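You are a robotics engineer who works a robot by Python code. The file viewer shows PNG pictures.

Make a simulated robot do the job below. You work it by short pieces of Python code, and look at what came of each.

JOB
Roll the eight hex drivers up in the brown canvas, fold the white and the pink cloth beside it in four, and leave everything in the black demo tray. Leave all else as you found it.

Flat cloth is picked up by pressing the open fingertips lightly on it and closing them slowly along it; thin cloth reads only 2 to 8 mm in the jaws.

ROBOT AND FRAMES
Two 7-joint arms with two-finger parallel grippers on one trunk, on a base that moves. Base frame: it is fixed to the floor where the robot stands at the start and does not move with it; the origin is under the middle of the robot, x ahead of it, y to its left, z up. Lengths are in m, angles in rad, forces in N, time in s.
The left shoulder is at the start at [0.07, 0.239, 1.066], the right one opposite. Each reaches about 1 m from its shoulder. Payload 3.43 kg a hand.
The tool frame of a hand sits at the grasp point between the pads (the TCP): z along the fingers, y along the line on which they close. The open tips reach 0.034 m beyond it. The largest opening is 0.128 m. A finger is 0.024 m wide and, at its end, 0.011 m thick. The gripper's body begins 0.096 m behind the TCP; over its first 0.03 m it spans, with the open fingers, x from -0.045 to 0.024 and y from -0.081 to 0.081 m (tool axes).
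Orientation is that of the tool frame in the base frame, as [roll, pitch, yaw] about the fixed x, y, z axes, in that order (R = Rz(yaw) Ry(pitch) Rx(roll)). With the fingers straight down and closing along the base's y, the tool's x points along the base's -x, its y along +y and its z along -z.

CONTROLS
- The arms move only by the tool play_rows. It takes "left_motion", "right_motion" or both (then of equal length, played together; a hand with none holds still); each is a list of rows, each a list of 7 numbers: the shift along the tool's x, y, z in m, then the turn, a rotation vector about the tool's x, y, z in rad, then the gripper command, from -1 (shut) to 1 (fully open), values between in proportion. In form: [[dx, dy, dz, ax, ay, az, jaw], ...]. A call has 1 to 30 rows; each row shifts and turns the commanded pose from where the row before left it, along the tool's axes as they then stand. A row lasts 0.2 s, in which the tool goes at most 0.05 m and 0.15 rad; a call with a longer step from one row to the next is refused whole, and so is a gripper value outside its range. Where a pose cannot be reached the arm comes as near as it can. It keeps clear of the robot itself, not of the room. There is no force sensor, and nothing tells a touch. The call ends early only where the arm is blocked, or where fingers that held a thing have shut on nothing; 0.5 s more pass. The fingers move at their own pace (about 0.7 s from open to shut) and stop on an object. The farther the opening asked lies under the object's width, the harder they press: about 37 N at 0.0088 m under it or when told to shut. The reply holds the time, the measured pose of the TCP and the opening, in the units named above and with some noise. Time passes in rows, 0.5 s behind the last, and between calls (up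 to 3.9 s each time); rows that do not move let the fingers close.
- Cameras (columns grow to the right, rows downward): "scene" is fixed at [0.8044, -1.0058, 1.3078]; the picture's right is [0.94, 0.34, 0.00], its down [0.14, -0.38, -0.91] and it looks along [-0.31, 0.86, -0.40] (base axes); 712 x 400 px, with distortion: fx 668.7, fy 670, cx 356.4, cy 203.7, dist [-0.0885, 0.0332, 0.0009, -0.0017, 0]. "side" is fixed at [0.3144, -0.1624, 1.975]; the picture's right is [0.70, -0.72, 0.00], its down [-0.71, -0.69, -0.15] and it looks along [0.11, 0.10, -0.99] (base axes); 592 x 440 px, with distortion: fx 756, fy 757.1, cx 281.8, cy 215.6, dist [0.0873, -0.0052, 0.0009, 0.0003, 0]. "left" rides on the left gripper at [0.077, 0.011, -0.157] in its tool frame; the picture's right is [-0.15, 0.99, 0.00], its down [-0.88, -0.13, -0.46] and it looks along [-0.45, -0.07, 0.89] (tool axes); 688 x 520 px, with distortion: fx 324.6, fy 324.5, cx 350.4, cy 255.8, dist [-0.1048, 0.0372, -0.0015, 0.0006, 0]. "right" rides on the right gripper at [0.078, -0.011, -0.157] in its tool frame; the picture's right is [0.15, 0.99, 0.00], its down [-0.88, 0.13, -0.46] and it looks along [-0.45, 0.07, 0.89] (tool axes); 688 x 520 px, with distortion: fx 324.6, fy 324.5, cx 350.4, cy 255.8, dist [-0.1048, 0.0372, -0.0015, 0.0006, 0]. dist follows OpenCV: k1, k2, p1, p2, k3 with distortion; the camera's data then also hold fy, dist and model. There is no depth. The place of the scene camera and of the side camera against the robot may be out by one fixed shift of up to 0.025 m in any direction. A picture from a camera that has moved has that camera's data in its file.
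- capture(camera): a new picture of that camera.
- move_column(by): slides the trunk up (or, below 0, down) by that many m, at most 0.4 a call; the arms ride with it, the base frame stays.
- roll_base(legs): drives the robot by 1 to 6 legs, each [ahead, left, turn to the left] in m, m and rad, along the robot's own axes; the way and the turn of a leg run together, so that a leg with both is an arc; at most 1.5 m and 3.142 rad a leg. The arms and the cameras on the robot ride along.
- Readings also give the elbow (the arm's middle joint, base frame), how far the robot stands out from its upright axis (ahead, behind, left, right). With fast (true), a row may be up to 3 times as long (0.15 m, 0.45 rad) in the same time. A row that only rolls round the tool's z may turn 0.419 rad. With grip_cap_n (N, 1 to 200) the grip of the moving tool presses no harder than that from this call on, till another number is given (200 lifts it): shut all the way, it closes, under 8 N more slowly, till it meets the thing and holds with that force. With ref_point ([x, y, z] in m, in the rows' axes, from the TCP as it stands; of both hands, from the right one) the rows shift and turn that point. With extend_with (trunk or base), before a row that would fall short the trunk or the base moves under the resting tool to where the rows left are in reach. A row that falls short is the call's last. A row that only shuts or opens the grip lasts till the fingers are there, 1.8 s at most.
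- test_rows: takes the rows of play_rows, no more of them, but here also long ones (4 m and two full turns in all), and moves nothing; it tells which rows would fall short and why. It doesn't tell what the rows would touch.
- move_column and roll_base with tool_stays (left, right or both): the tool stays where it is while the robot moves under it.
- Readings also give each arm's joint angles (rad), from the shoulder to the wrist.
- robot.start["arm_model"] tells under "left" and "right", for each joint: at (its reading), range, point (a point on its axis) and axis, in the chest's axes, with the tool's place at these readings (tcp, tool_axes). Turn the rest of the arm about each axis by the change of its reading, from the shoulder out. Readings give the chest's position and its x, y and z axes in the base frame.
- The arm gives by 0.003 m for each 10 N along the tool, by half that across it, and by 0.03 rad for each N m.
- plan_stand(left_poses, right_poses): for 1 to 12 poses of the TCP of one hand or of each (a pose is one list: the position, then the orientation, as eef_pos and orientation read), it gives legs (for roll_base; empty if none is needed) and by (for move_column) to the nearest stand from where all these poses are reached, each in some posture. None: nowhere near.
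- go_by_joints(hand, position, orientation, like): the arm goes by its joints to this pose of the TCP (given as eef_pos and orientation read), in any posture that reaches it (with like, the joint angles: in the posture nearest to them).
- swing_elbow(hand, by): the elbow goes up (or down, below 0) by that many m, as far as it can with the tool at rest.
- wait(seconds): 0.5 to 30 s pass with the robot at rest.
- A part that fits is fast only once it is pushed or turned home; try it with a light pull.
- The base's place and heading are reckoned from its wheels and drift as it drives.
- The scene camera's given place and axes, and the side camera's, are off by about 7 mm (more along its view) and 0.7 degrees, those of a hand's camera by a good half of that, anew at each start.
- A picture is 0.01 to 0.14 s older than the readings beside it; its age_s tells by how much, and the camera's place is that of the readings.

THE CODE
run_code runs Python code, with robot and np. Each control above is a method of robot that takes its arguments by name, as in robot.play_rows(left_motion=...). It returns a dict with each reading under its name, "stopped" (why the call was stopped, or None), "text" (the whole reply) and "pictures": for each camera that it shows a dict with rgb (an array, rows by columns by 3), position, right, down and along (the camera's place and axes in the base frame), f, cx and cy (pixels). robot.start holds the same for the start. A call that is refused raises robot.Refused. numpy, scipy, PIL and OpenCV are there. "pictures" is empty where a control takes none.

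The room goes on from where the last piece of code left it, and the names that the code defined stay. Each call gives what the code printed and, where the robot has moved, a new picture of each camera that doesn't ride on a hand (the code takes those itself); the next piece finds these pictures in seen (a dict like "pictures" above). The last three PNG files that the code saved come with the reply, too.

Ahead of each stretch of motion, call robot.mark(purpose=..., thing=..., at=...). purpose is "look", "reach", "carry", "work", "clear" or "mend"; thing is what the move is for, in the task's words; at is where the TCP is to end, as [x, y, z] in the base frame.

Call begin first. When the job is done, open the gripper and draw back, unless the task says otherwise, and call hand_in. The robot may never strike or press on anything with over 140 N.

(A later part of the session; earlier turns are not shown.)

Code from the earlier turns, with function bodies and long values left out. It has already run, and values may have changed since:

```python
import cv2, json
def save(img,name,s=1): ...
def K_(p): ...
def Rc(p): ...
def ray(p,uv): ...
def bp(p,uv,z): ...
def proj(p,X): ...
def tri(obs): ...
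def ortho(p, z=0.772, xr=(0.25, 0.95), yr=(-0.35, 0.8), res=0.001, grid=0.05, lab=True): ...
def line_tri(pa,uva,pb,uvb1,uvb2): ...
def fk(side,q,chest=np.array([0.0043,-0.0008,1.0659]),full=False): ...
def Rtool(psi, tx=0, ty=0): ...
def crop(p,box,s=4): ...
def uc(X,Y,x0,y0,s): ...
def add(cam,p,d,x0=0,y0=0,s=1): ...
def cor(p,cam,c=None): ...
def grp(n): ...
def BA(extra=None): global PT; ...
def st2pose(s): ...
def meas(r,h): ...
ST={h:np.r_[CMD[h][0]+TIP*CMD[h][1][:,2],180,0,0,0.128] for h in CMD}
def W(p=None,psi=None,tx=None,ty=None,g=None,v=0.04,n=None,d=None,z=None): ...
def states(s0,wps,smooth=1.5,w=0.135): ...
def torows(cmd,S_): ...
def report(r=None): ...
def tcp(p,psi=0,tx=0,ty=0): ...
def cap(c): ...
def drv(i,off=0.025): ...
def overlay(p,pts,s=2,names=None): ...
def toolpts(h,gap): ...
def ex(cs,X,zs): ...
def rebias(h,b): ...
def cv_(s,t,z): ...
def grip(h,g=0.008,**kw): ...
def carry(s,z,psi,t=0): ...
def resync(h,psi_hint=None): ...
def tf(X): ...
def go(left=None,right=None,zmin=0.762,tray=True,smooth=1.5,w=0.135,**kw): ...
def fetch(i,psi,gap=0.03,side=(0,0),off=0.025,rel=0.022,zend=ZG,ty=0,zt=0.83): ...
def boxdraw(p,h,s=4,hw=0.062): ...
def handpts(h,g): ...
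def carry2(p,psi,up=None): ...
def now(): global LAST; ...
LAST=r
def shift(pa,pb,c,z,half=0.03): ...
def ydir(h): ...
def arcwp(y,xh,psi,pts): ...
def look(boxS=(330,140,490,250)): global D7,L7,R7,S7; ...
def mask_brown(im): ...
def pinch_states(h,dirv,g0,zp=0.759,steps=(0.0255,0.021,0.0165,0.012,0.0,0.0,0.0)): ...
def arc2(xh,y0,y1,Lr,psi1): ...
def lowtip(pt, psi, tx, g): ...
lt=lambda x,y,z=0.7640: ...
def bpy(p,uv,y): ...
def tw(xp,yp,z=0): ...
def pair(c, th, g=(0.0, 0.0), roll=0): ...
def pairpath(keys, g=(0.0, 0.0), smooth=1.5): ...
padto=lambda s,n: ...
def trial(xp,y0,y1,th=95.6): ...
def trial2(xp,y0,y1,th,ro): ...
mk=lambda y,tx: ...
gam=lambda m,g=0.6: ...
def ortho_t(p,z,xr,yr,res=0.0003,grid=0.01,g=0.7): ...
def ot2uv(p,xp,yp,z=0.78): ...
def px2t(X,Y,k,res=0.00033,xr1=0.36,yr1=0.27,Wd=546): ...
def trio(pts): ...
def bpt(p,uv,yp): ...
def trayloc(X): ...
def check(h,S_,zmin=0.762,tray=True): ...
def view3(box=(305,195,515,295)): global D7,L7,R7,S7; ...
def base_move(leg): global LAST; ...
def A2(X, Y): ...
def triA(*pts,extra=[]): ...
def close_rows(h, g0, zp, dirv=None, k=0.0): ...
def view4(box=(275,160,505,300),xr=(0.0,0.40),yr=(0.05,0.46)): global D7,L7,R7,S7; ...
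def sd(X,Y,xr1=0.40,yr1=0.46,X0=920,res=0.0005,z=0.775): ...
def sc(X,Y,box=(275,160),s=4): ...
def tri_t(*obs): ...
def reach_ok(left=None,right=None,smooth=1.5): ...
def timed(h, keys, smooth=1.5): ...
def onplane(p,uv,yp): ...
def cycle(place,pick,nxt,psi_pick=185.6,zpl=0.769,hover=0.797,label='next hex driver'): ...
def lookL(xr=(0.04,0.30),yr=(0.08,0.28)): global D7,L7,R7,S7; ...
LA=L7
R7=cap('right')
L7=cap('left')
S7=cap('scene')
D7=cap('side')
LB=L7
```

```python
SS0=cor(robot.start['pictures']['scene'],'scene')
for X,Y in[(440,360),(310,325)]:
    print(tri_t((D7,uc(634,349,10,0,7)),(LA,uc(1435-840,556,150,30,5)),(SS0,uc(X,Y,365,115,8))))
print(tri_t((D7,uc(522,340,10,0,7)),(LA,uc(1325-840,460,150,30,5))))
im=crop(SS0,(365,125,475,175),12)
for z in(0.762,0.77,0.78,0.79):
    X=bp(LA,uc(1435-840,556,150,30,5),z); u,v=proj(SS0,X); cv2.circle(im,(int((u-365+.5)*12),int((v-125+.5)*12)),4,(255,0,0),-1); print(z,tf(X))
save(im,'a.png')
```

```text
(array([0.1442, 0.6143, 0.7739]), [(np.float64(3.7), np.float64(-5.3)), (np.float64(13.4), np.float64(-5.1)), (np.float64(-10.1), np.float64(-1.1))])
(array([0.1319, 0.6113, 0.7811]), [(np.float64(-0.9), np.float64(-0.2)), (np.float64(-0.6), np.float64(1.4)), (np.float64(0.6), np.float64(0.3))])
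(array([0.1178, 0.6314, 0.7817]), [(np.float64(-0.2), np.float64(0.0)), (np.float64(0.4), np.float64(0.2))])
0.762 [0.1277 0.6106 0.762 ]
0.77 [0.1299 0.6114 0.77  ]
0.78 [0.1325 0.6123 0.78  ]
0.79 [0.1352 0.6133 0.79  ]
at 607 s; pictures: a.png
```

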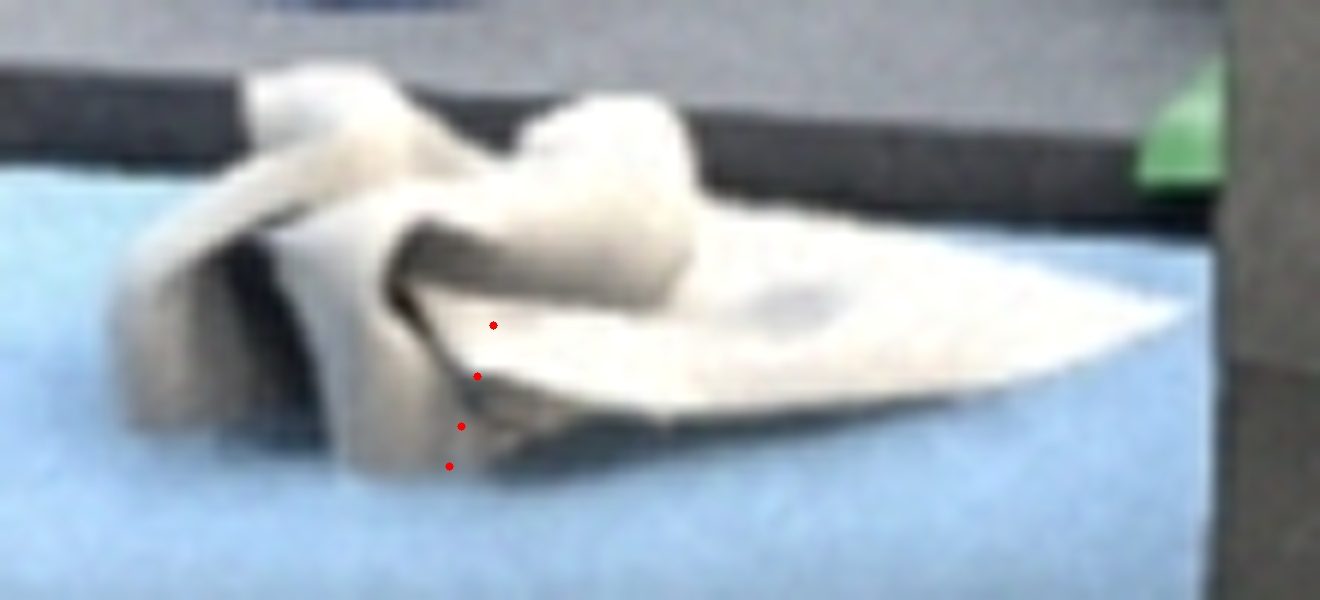

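```python
def tilt(az,th):  # fingers point toward base azimuth az by th degrees
    a=np.radians(az); return dict(tx=th*np.sin(a),ty=-th*np.cos(a))
def zdir(psi,tx,ty): return Rtool(psi,tx,ty)[:,2]
nW=np.array([np.cos(np.radians(131)),np.sin(np.radians(131)),0])
tR=tilt(131,55); print(tR,zdir(221,**tR))
low=tw(0.1435,0.6195,0.7715)+0.008*nW     # tip of the lower pad
up=nW*np.cos(np.radians(55))+np.array([0,0,np.sin(np.radians(55))])
cR=low+0.010*up
hov=cR-0.035*nW+np.array([0,0,0.008])
wr=[W(p=tw(0.19,0.47,0.86),psi=130,g=0.02,**tilt(131,15)),W(p=hov-0.03*nW+[0,0,0.025],psi=210,**tilt(131,48)),W(p=hov,psi=221,v=0.02,**tR)]
wl=[W(p=tw(0.24,0.725,0.84),psi=145,tx=0,ty=0,g=0.022,v=0.025),W(p=tw(0.2426,0.7227,0.795),psi=150,v=0.018)]
print(robot.start['arm_model']['right'] if False else [j['range'] for j in robot.start['arm_model']['right']['joints']] if 'joints' in robot.start['arm_model']['right'] else robot.start['arm_model']['right'])
print(reach_ok(wl,wr+[W(p=cR)]))
```

```text
{'tx': np.float64(41.509026912252466), 'ty': np.float64(36.08324659447789)} [-0.5374  0.6182 -0.5736]
{'at': [1.89211, 1.01648, -1.53362, 2.26456, -1.2432, 1.69716, -1.86977], 'range': [[-1.15192, 2.96706], [-0.40143, 2.56563], [-2.56563, 2.56563], [0.03491, 2.51327], [-2.86234, 2.86234], [-2.00713, 2.00713], [-3.00197, 3.00197]], 'point': [[0.0657, -0.1625, 0.0008], [0.0657, -0.2386, 0.0008], [0.1298, -0.3479, 0.0225], [0.3052, -0.5856, 0.0832], [0.3656, -0.4939, 0.1076], [0.4322, -0.2768, 0.1368], [0.4326, -0.2769, 0.0818]], 'axis': [[0.0, -1.0, 0.0008], [0.3197, -0.0007, -0.9475], [0.4987, -0.8501, 0.1689], [-0.3494, -0.0188, 0.9368], [0.291, 0.9482, 0.1276], [-0.9557, 0.2942, -0.007], [0.0072, -0.0006, -1.0]], 'slides': [False, False, False, False, False, False, False], 'tcp': [0.4339, -0.277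, -0.0992], 'tool_axes': [[-1.0, -0.0002, -0.0072], [-0.0002, 1.0, -0.0006], [0.0072, -0.0006, -1.0]]}
True
at 607 s; pictures: scene, side
```

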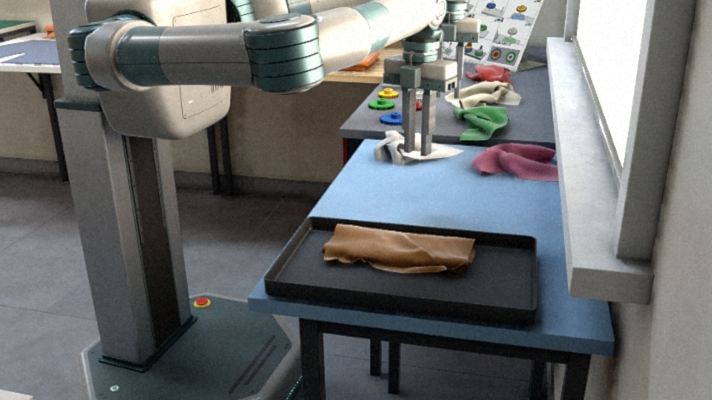

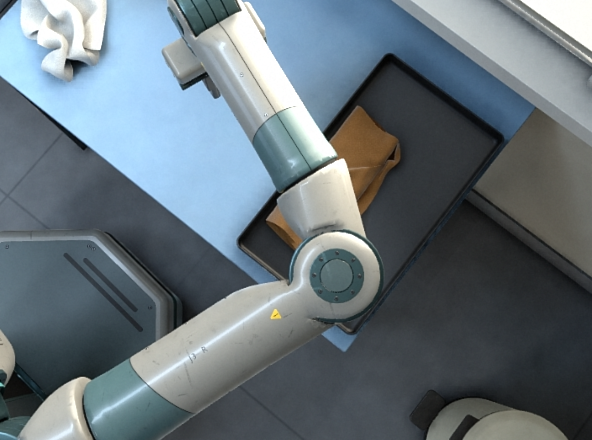

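```python
robot.mark(purpose='reach',thing='white cloth',at=tcp(cR,221,**tR))
go(left=wl,right=wr,smooth=1.3)
R7=cap('right');L7=cap('left');S7=cap('scene');D7=cap('side')
save(np.hstack([crop(R7,(220,90,500,340),3),crop(L7,(220,90,500,340),3)]),'a.png')
```

```text
22 rows
left tip [0.5395 0.4846 0.7954] err mm [ 0.9 -1.1  0.4] rot mrad [-0.  3. -4.] gap 0.0218 q [1.681, 0.834, -1.726, 1.737, 1.63, -1.484, 0.356]
right tip [0.4644 0.3563 0.7879] err mm [ 0.4 -1.   0.1] rot mrad [0. 5. 0.] gap 0.0215 q [1.124, 0.098, -1.086, 1.204, -1.225, 1.508, -2.847]
t 612.2 chest [-0.0731, 0.1851, 1.0662] stopped None
at 612 s; pictures: scene, side, a.png
```

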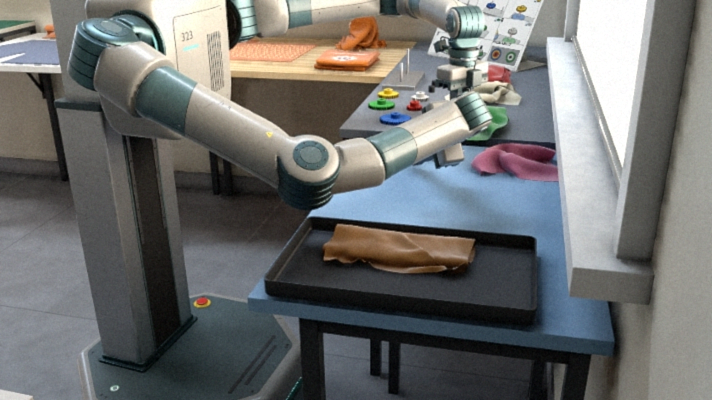

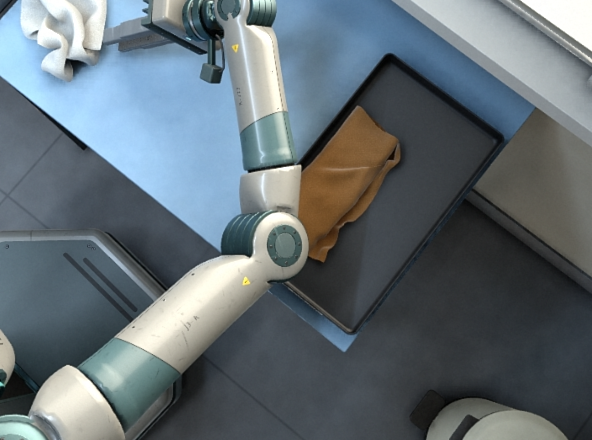

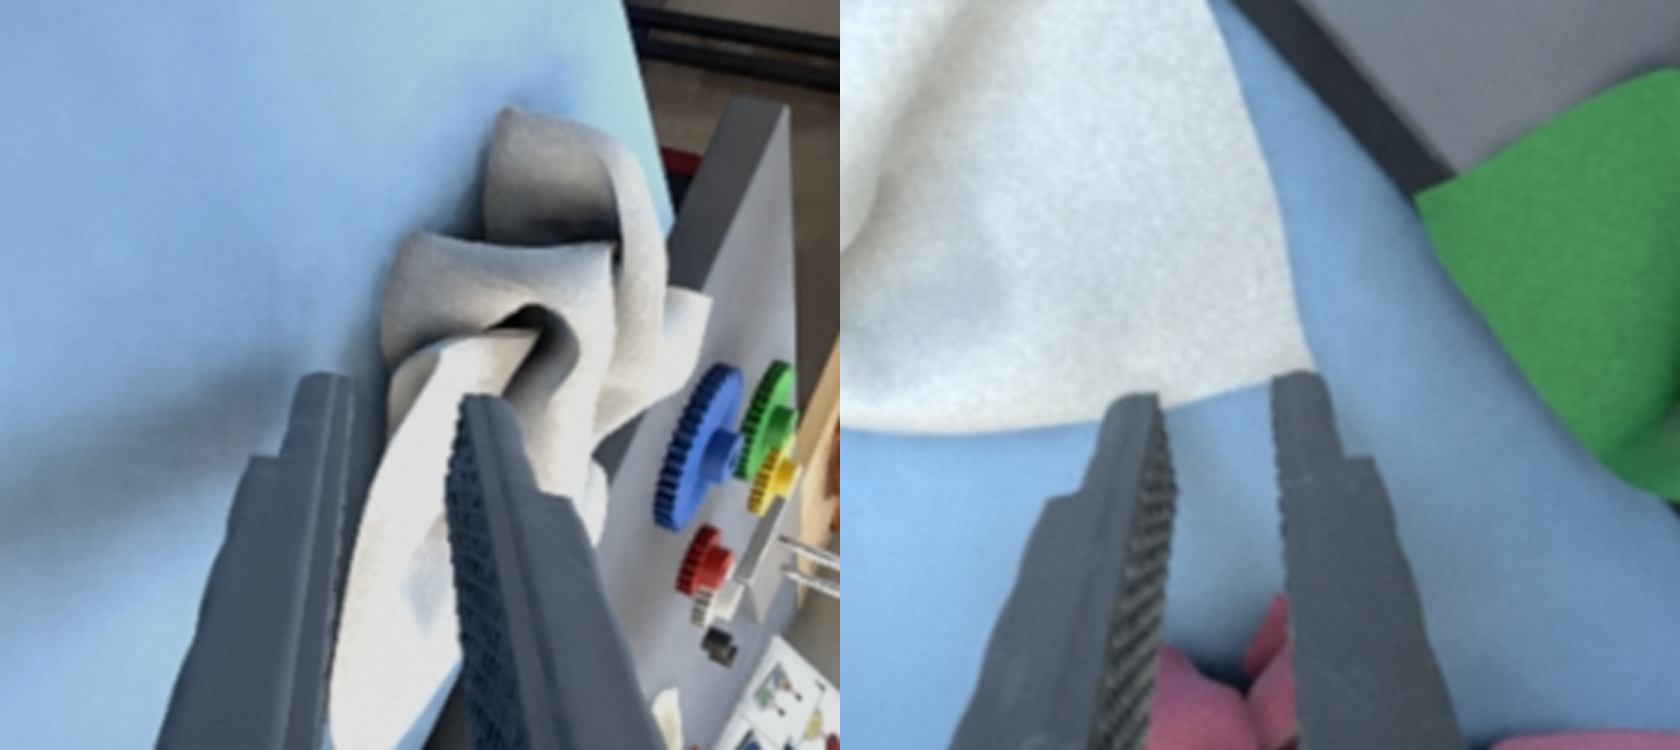

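```python
print({k:v for k,v in LAST.items() if 'elbow' in k})
c2=tri_t((R7,uc(443,343,220,90,3)),(LA,uc(1435-840,556,150,30,5))); print(c2)
for X,Y in[(410,235),(382,320),(390,368),(390,430)]: 
    P=bp(R7,uc(X,Y,220,90,3),0.761); print('lower edge',tf(P).round(4),'inside by',((P-tw(*c2[0]))@nW).round(4))
eW=np.array([nW[1],-nW[0],0])
# edge points: intersect right-camera rays with the vertical plane through the edge
for X,Y in[(443,343),(420,385),(390,440),(360,510)]:
    d=ray(R7,uc(X,Y,220,90,3)); o=np.array(R7['position']); t=((tw(*c2[0])-o)@nW)/(d@nW); P=o+d*t; print('edge',tf(P).round(4),((P-tw(*c2[0]))@eW).round(4))
print('C1',tf(bp(L7,uc(1314-840,368,220,90,3),0.761)),tf(bp(L7,uc(1160-840,408,220,90,3),0.761)))
save(crop(R7,(310,150,440,270),8),'a.png')
```

```text
{'left_elbow': [0.297, 0.722, 1.096], 'right_elbow': [0.388, -0.065, 0.895]}
(array([0.1307, 0.6121, 0.7808]), [(np.float64(-1.8), np.float64(2.4)), (np.float64(-2.1), np.float64(0.7))])
lower edge [0.1067 0.6106 0.761 ] inside by 0.0127
lower edge [0.1268 0.6166 0.761 ] inside by 0.0059
lower edge [0.134  0.6301 0.761 ] inside by 0.0128
lower edge [0.1462 0.6444 0.761 ] inside by 0.0173
edge [0.129  0.6109 0.7819] -0.0021
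edge [0.1383 0.6175 0.7778] 0.0093
edge [0.1514 0.6268 0.7721] 0.0254
edge [0.169  0.6393 0.7665] 0.0469
C1 [0.2551 0.7393 0.761 ] [0.2368 0.7054 0.761 ]
at 612 s; pictures: a.png
```

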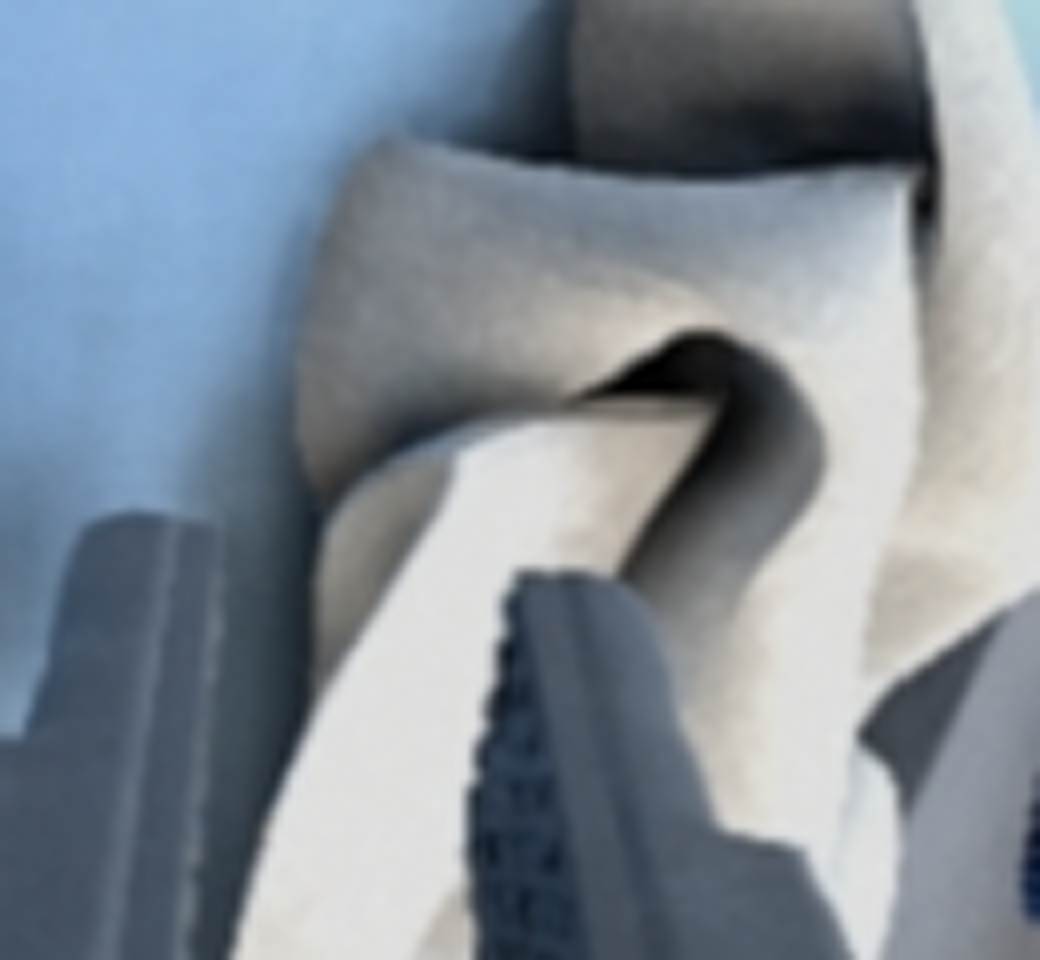

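```python
E2=tw(0.139,0.6177,0)
low=E2+0.011*nW+[0,0,0.7705]; cR=low+0.009*up; fin=E2+0.011*nW+[0,0,0.775]
wr=[W(p=cR-0.022*nW,g=0.018,v=0.008),W(p=cR,v=0.006)]
wl=[W(p=tw(0.2446,0.720,0.775),psi=157,g=0.023,v=0.008),W(z=0.759,v=0.005)]
if reach_ok(wl,wr):
    go(left=wl,right=wr,zmin=0.757,smooth=1)
    R8=cap('right');L8=cap('left')
    eL=np.array([np.cos(np.radians(67.2)),np.sin(np.radians(67.2)),0])
    sl_=close_rows('left',0.023,0.759,dirv=-eL)[:-1]
    sr_=np.tile(ST['right'],(len(sl_),1)); f=np.minimum(1,np.arange(1,len(sl_)+1)/4)[:,None]; sr_[:,:3]=cR+(fin-cR)*f; sr_[:,6]=[0.018,0.015,0.012,0,0][:len(sl_)]
    print(sl_[:,6],sr_[:,6])
    go(left=sl_,right=sr_,zmin=0.757)
    R7=cap('right');L7=cap('left')
    save(np.vstack([np.hstack([crop(R8,(250,130,470,300),3),crop(L8,(230,130,450,300),3)]),np.hstack([crop(R7,(250,130,470,300),3),crop(L7,(230,130,450,300),3)])]),'a.png')
```

```text
8 rows
left tip [0.5415 0.4821 0.7612] err mm [ 0.5 -1.1  2.2] rot mrad [-1.  1. -2.] gap 0.0218 q [1.634, 0.824, -1.758, 1.726, 1.59, -1.424, 0.485]
right tip [0.435  0.3821 0.7787] err mm [-0.3 -1.3  0.8] rot mrad [ 2. -3.  0.] gap 0.0185 q [1.089, 0.082, -1.108, 1.283, -1.264, 1.443, -2.787]
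t 614.1 chest [-0.0736, 0.185, 1.068] stopped None
[0.0193 0.0157 0.012  0.     0.    ] [0.018 0.015 0.012 0.    0.   ]
5 rows
left tip [0.5377 0.474  0.7612] err mm [ 0.4 -0.1  1.7] rot mrad [ 2. -5. -0.] gap 0.0 q [1.634, 0.819, -1.754, 1.749, 1.58, -1.424, 0.517]
right tip [0.4384 0.3788 0.7752] err mm [-0.2 -0.6  0.2] rot mrad [-0. -0.  2.] gap 0.0023 q [1.087, 0.084, -1.108, 1.269, -1.262, 1.45, -2.801]
t 615.4 chest [-0.0734, 0.1851, 1.0679] stopped None
at 615 s; pictures: scene, side, a.png
```

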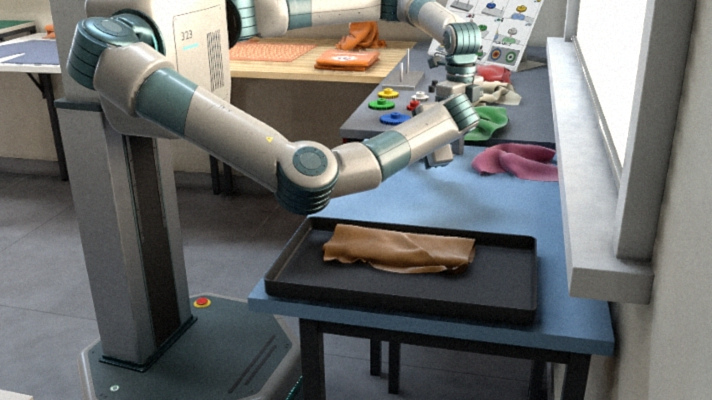

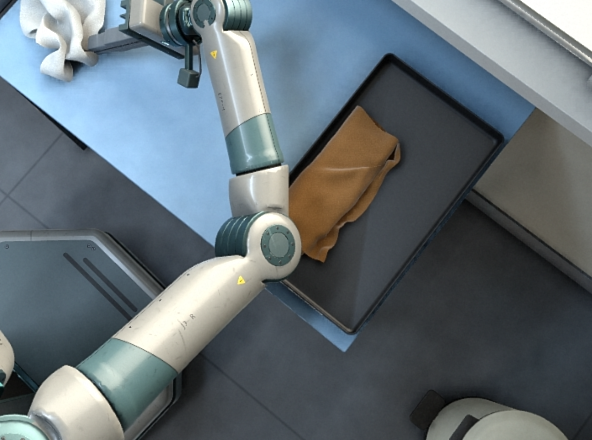

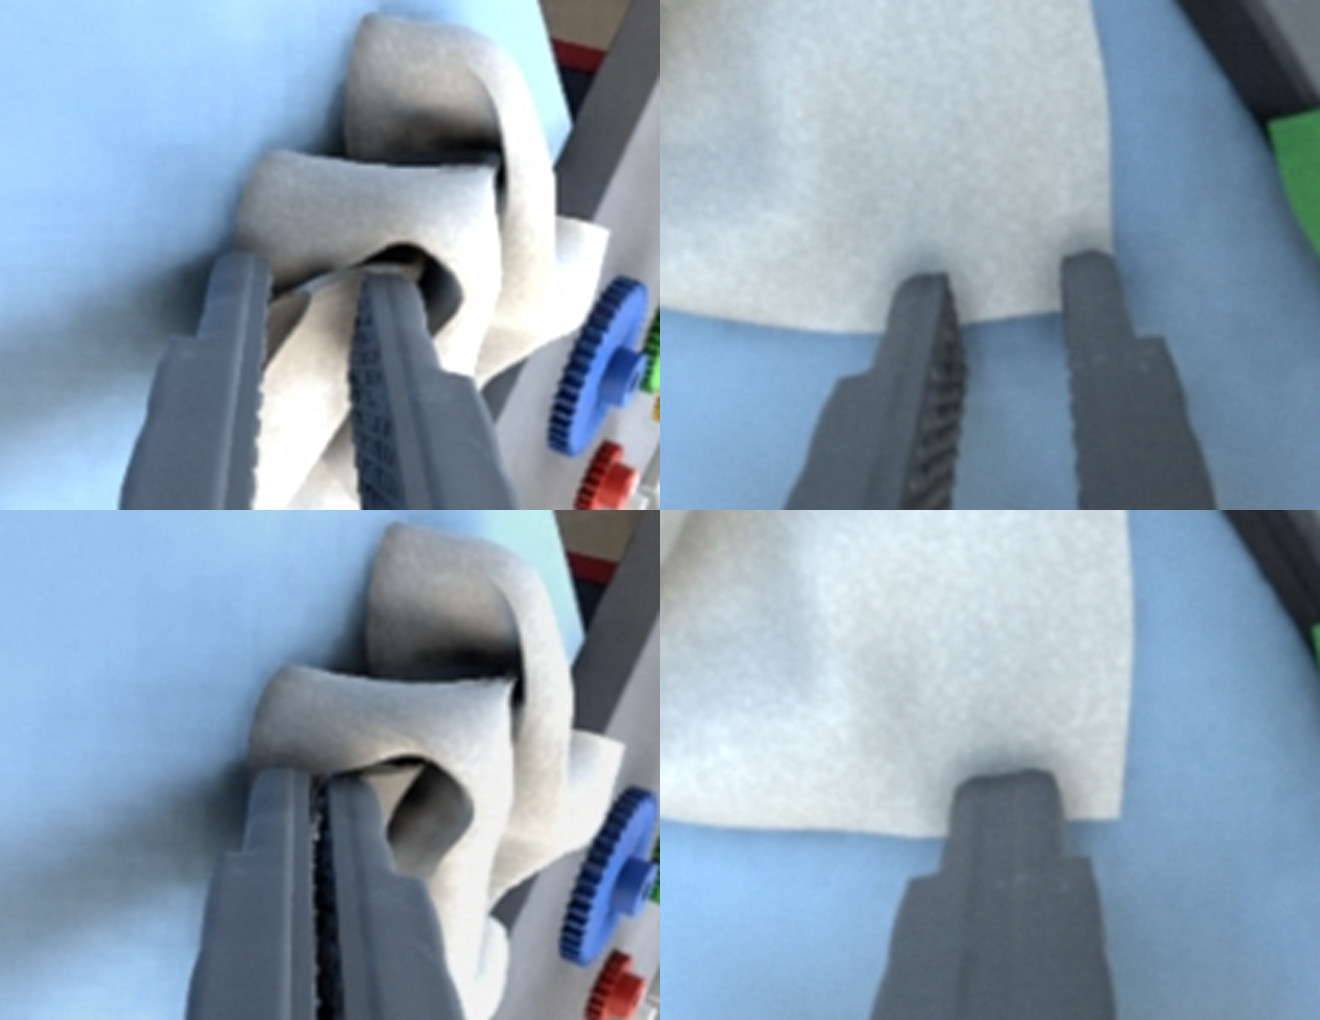

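```python
C1=bp(L7,uc(1120-660,818-510,230,130,3),0.761); Eq=bp(L7,uc(800-660,830-510,230,130,3),0.761)
e1=(C1-Eq)/np.linalg.norm(C1-Eq); az=np.degrees(np.arctan2(e1[1],e1[0])); print(tf(C1),tf(Eq),az)
n1=np.array([-e1[1],e1[0],0]); G0=0.038
c=C1-e1*(0.013+G0/2)+n1*0.003
def close_slow(h,g0,zp,dirv,step=0.0036):
    steps=tuple(np.linspace(g0,0.012,int(np.ceil((g0-0.012)/step-1e-6))+1)[1:])+(0.0,0.0)
    S_=pinch_states(h,np.array(dirv),g0,zp,steps); S_[:,2]+=np.linspace(0,0.0006,len(S_)); return S_
wl=[W(z=0.769,v=0.006),W(p=[c[0],c[1],0.771],psi=az+90,g=G0,n=2.5),W(z=0.7582,v=0.006)]
robot.mark(purpose='mend',thing='corner of the white cloth',at=tcp([c[0],c[1],0.759],az+90))
go(left=wl,zmin=0.757,smooth=1)
L8=cap('left')
go(left=close_slow('left',G0,0.7582,-e1*0.8),zmin=0.757)
L7=cap('left');R7=cap('right')
save(np.hstack([crop(L8,(230,130,450,300),3),crop(L7,(230,130,450,300),3)]),'a.png')
```

```text
[0.2516 0.7303 0.761 ] [0.2135 0.675  0.761 ] 61.03485260790716
8 rows
left tip [0.5293 0.4668 0.7612] err mm [ 0.4 -0.7  3. ] rot mrad [-3. -2.  5.] gap 0.038 q [1.627, 0.82, -1.745, 1.778, 1.576, -1.428, 0.447]
right tip [0.4382 0.3787 0.7757] err mm [-0.5 -0.7  0.7] rot mrad [ 1. -2.  0.] gap 0.0023 q [1.087, 0.084, -1.108, 1.271, -1.262, 1.45, -2.801]
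t 617.3 chest [-0.0737, 0.1849, 1.068] stopped None
10 rows
left tip [0.5231 0.455  0.7612] err mm [ 1.1 -0.3  2.4] rot mrad [ 0. -0. -0.] gap 0.002 q [1.656, 0.803, -1.777, 1.803, 1.59, -1.415, 0.478]
right tip [0.4382 0.3788 0.7753] err mm [-0.4 -0.6  0.3] rot mrad [-0. -0.  0.] gap 0.0023 q [1.093, 0.084, -1.107, 1.274, -1.26, 1.452, -2.794]
t 624.7 chest [-0.0736, 0.185, 1.0641] stopped None
at 625 s; pictures: scene, side, a.png
```

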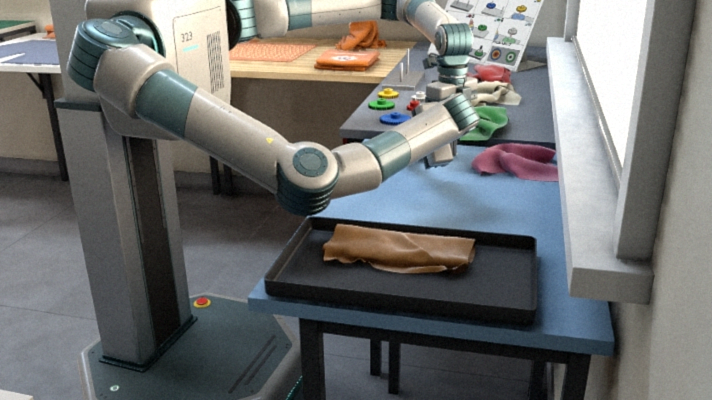

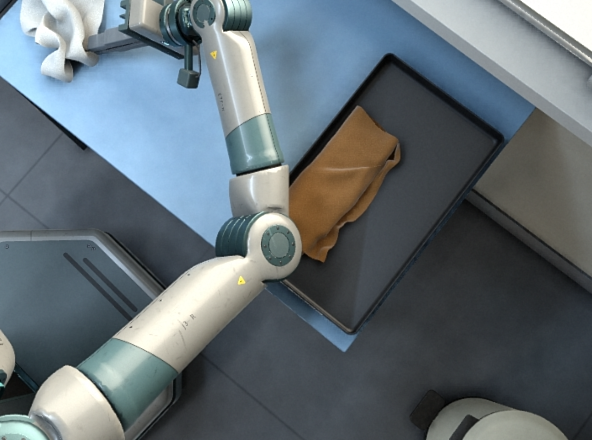

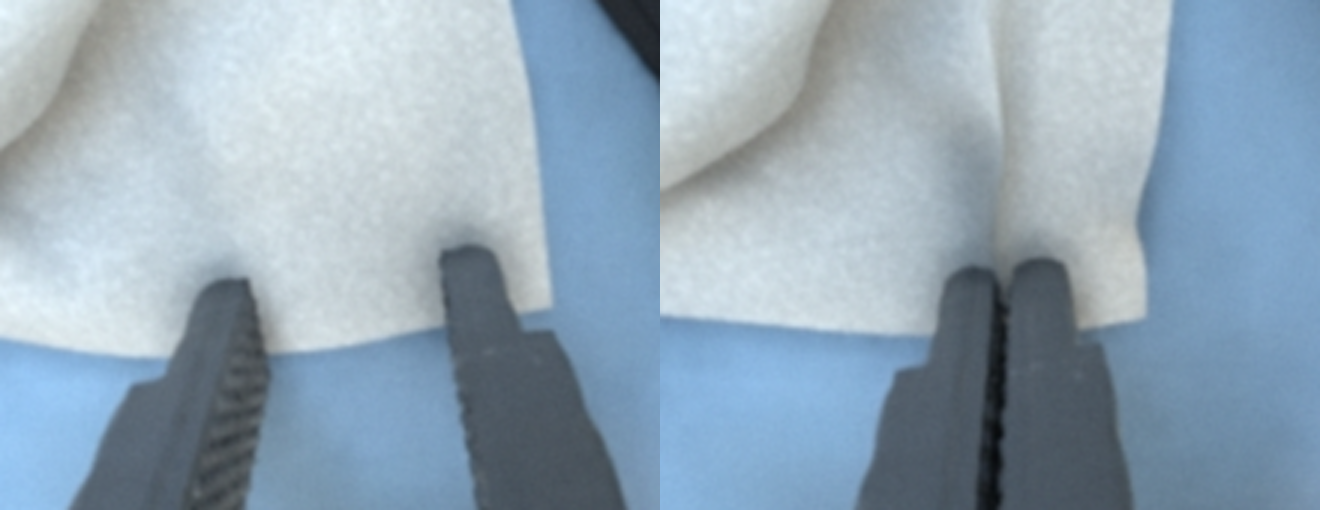

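```python
print(tf(ST['left'][:3]),tf(ST['right'][:3]))
KL=[(W(p=tw(0.224,0.690,0.80),psi=142),3),(W(p=tw(0.228,0.672,0.865),psi=130,tx=-8,ty=2),3),(W(p=tw(0.238,0.60,0.96),psi=112,tx=-16,ty=6),4),(W(p=tw(0.243,0.47,1.03),psi=95.6,tx=-20,ty=9),4)]
KR=[(W(p=tw(0.135,0.620,0.805),psi=219,**tilt(129,52)),3),(W(p=tw(0.132,0.612,0.867),psi=214,**tilt(120,45)),3),(W(p=tw(0.128,0.565,0.96),psi=202,**tilt(100,32)),4),(W(p=tw(0.126,0.47,1.03),psi=185.6,tx=18,ty=-9),4)]
sl_=timed('left',KL); sr_=timed('right',KR)
print(np.linalg.norm(sl_[:,:3]-sr_[:,:3],axis=1).round(3))
if reach_ok(sl_,sr_):
    robot.mark(purpose='work',thing='white cloth',at=tcp(tw(0.126,0.47,1.03),185.6,18,-9))
    go(left=sl_,right=sr_,zmin=0.757)
    R7=cap('right');L7=cap('left');S7=cap('scene');D7=cap('side')
    save(np.hstack([R7['rgb'][:400],L7['rgb'][:400]]),'a.png',1.35)
    save(crop(S7,(330,20,500,210),5),'b.png')
```

```text
[0.223  0.6941 0.7588] [0.1326 0.6267 0.775 ]
[0.114 0.114 0.113 0.113 0.113 0.113 0.113 0.113 0.113 0.114 0.115 0.115 0.115 0.115 0.116 0.117]
16 rows
left tip [0.5636 0.2325 1.0305] err mm [-0.1 -1.8  0.5] rot mrad [-0.  3. -1.] gap 0.002 q [1.84, 0.391, -1.433, 1.281, 2.082, -1.67, -0.482]
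right tip [0.4468 0.2222 1.0305] err mm [-0.4 -0.8  0.5] rot mrad [2. 4. 2.] gap 0.0023 q [1.737, 0.351, -1.147, 1.911, -1.426, 1.655, -1.618]
t 629.0 chest [-0.073, 0.184, 1.0672] stopped None
at 631 s; pictures: scene, side, a.png, b.png
```

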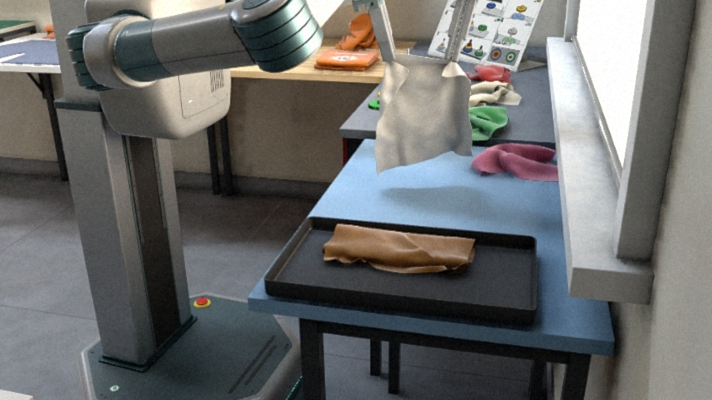

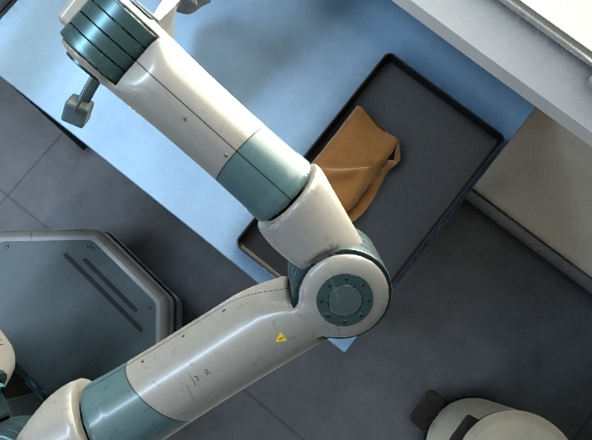

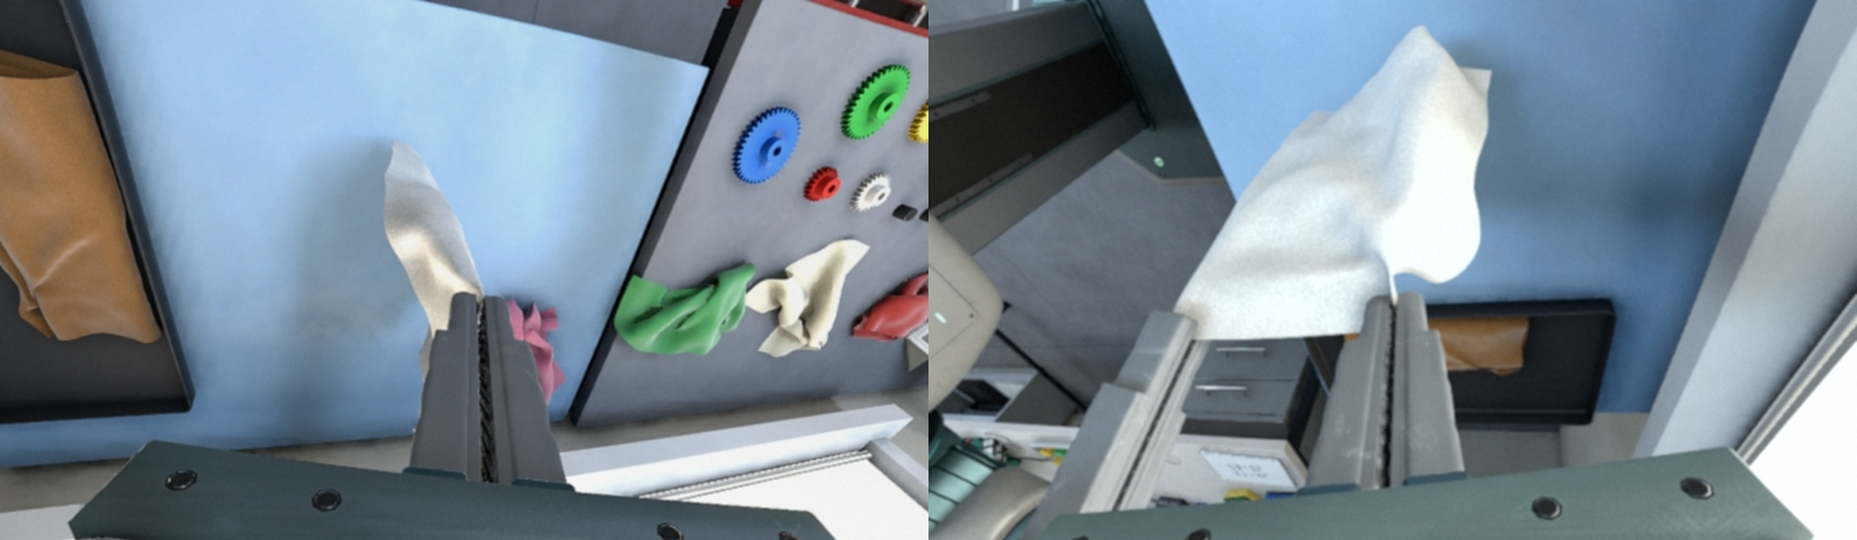

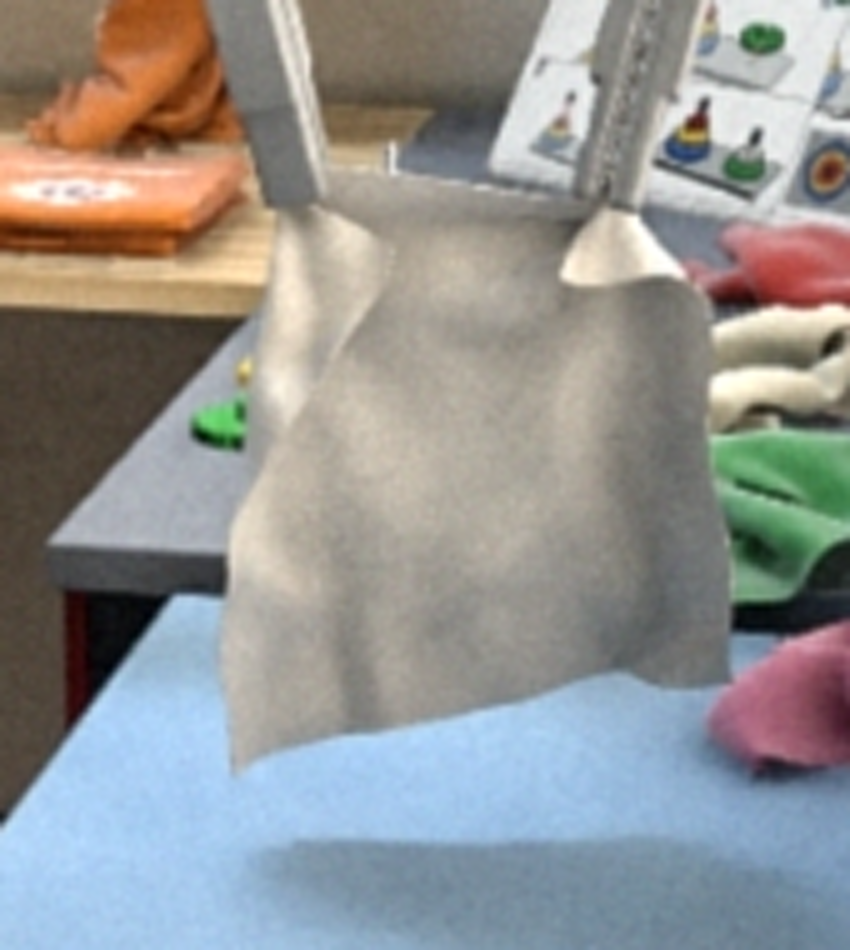

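```python
print('near bottom',tri_t((S7,uc(234,774,330,20,5)),A2(393,141)))
print('far bottom',tri_t((S7,uc(731,684,330,20,5)),A2(1491,70)))
print('hump',tri_t((S7,uc(620,672,330,20,5)),A2(1421,26)))
save(np.hstack([crop(R7,(250,90,400,330),4),crop(L7,(160,10,440,250),4)]),'a.png')
save(crop(S7,(365,45,485,185),8),'b.png')
```

```text
near bottom (array([0.1024, 0.4582, 0.7918]), [(np.float64(1.0), np.float64(-0.3)), (np.float64(-0.5), np.float64(-1.9))])
far bottom (array([0.2918, 0.5154, 0.825 ]), [(np.float64(-2.9), np.float64(-0.2)), (np.float64(6.4), np.float64(-1.1))])
hump (array([0.2441, 0.5473, 0.8161]), [(np.float64(-2.3), np.float64(-0.5)), (np.float64(5.3), np.float64(-1.2))])
at 631 s; pictures: a.png, b.png
```

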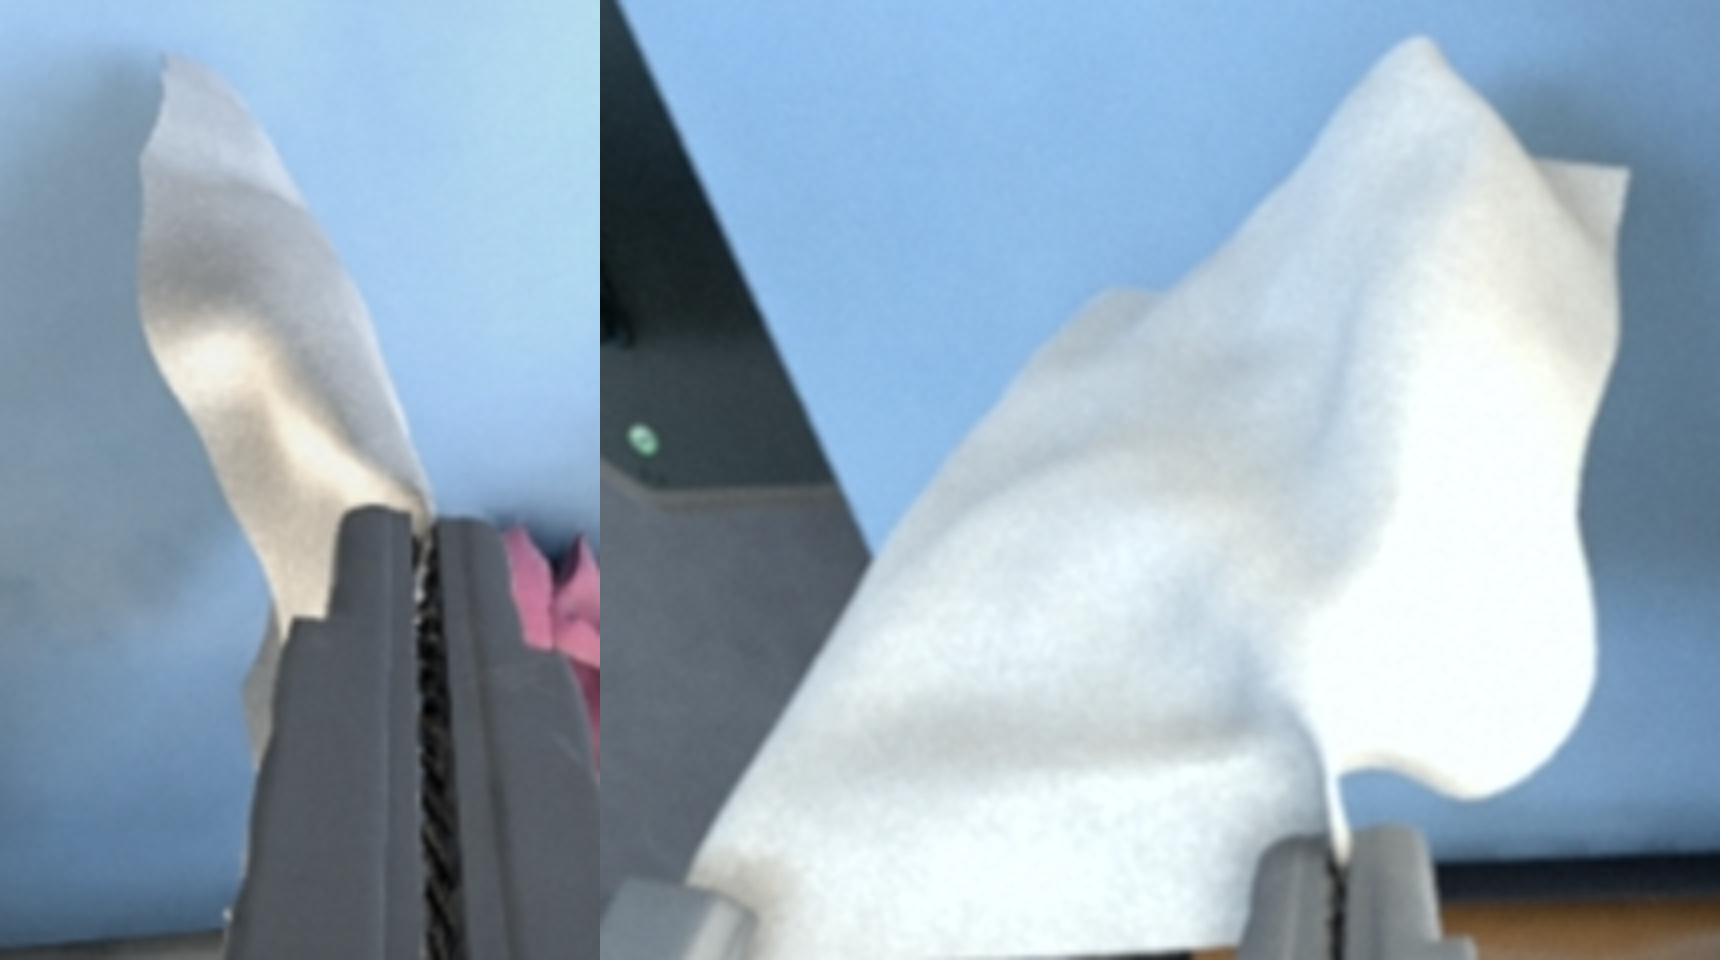

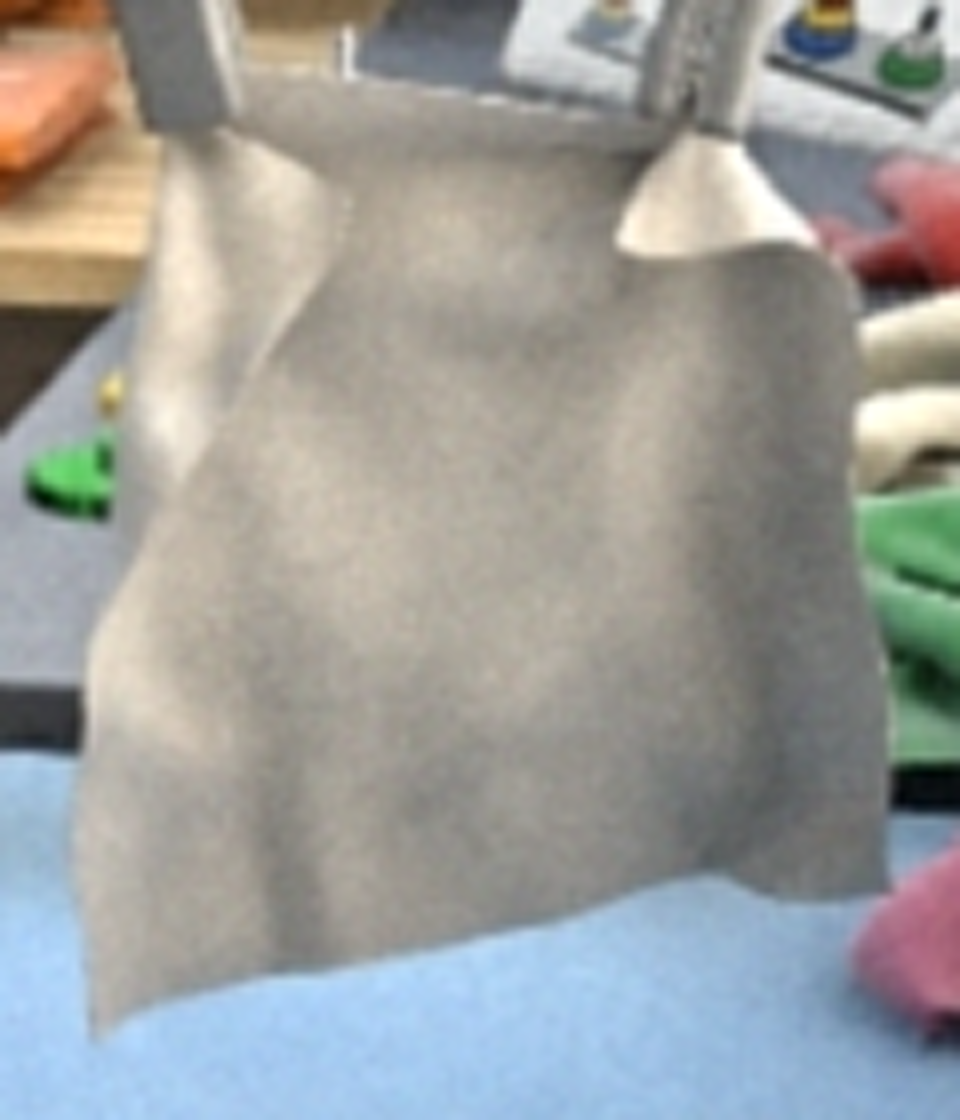

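```python
KL=[(W(p=tw(0.243,0.36,1.025),tx=-32),3),(W(p=tw(0.243,0.285,1.005),tx=-42),3)]
KR=[(W(p=tw(0.126,0.36,1.03),tx=5),3),(W(p=tw(0.126,0.29,1.015),tx=-5),3)]
sl_=timed('left',KL); sr_=timed('right',KR)
endL=np.r_[tw(0.243,0.55,0.785),95.6,-45,9,0]; endR=np.r_[tw(0.126,0.55,0.795),185.6,-20,-9,0]
if reach_ok(np.vstack([sl_,endL]),np.vstack([sr_,endR])):
    robot.mark(purpose='work',thing='white cloth',at=tcp(tw(0.126,0.55,0.795),185.6,-20,-9))
    go(left=sl_,right=sr_,zmin=0.757)
    R7=cap('right');L7=cap('left');S7=cap('scene');D7=cap('side')
    save(np.hstack([R7['rgb'][:400],L7['rgb'][:400]]),'a.png',1.35)
    save(crop(S7,(310,50,490,240),5),'b.png')
```

```text
8 rows
left tip [0.5818 0.0476 1.0051] err mm [ 0.  -2.6  0.1] rot mrad [ 2. -1. -3.] gap 0.002 q [1.669, 0.204, -1.335, 1.203, 2.087, -1.299, -0.476]
right tip [0.4645 0.0422 1.0144] err mm [-0.5 -1.5 -0.7] rot mrad [-1. -3.  1.] gap 0.0023 q [2.005, 0.576, -1.52, 1.951, -1.302, 1.756, -1.845]
t 633.9 chest [-0.0731, 0.1832, 1.0664] stopped None
at 636 s; pictures: scene, side, a.png, b.png
```

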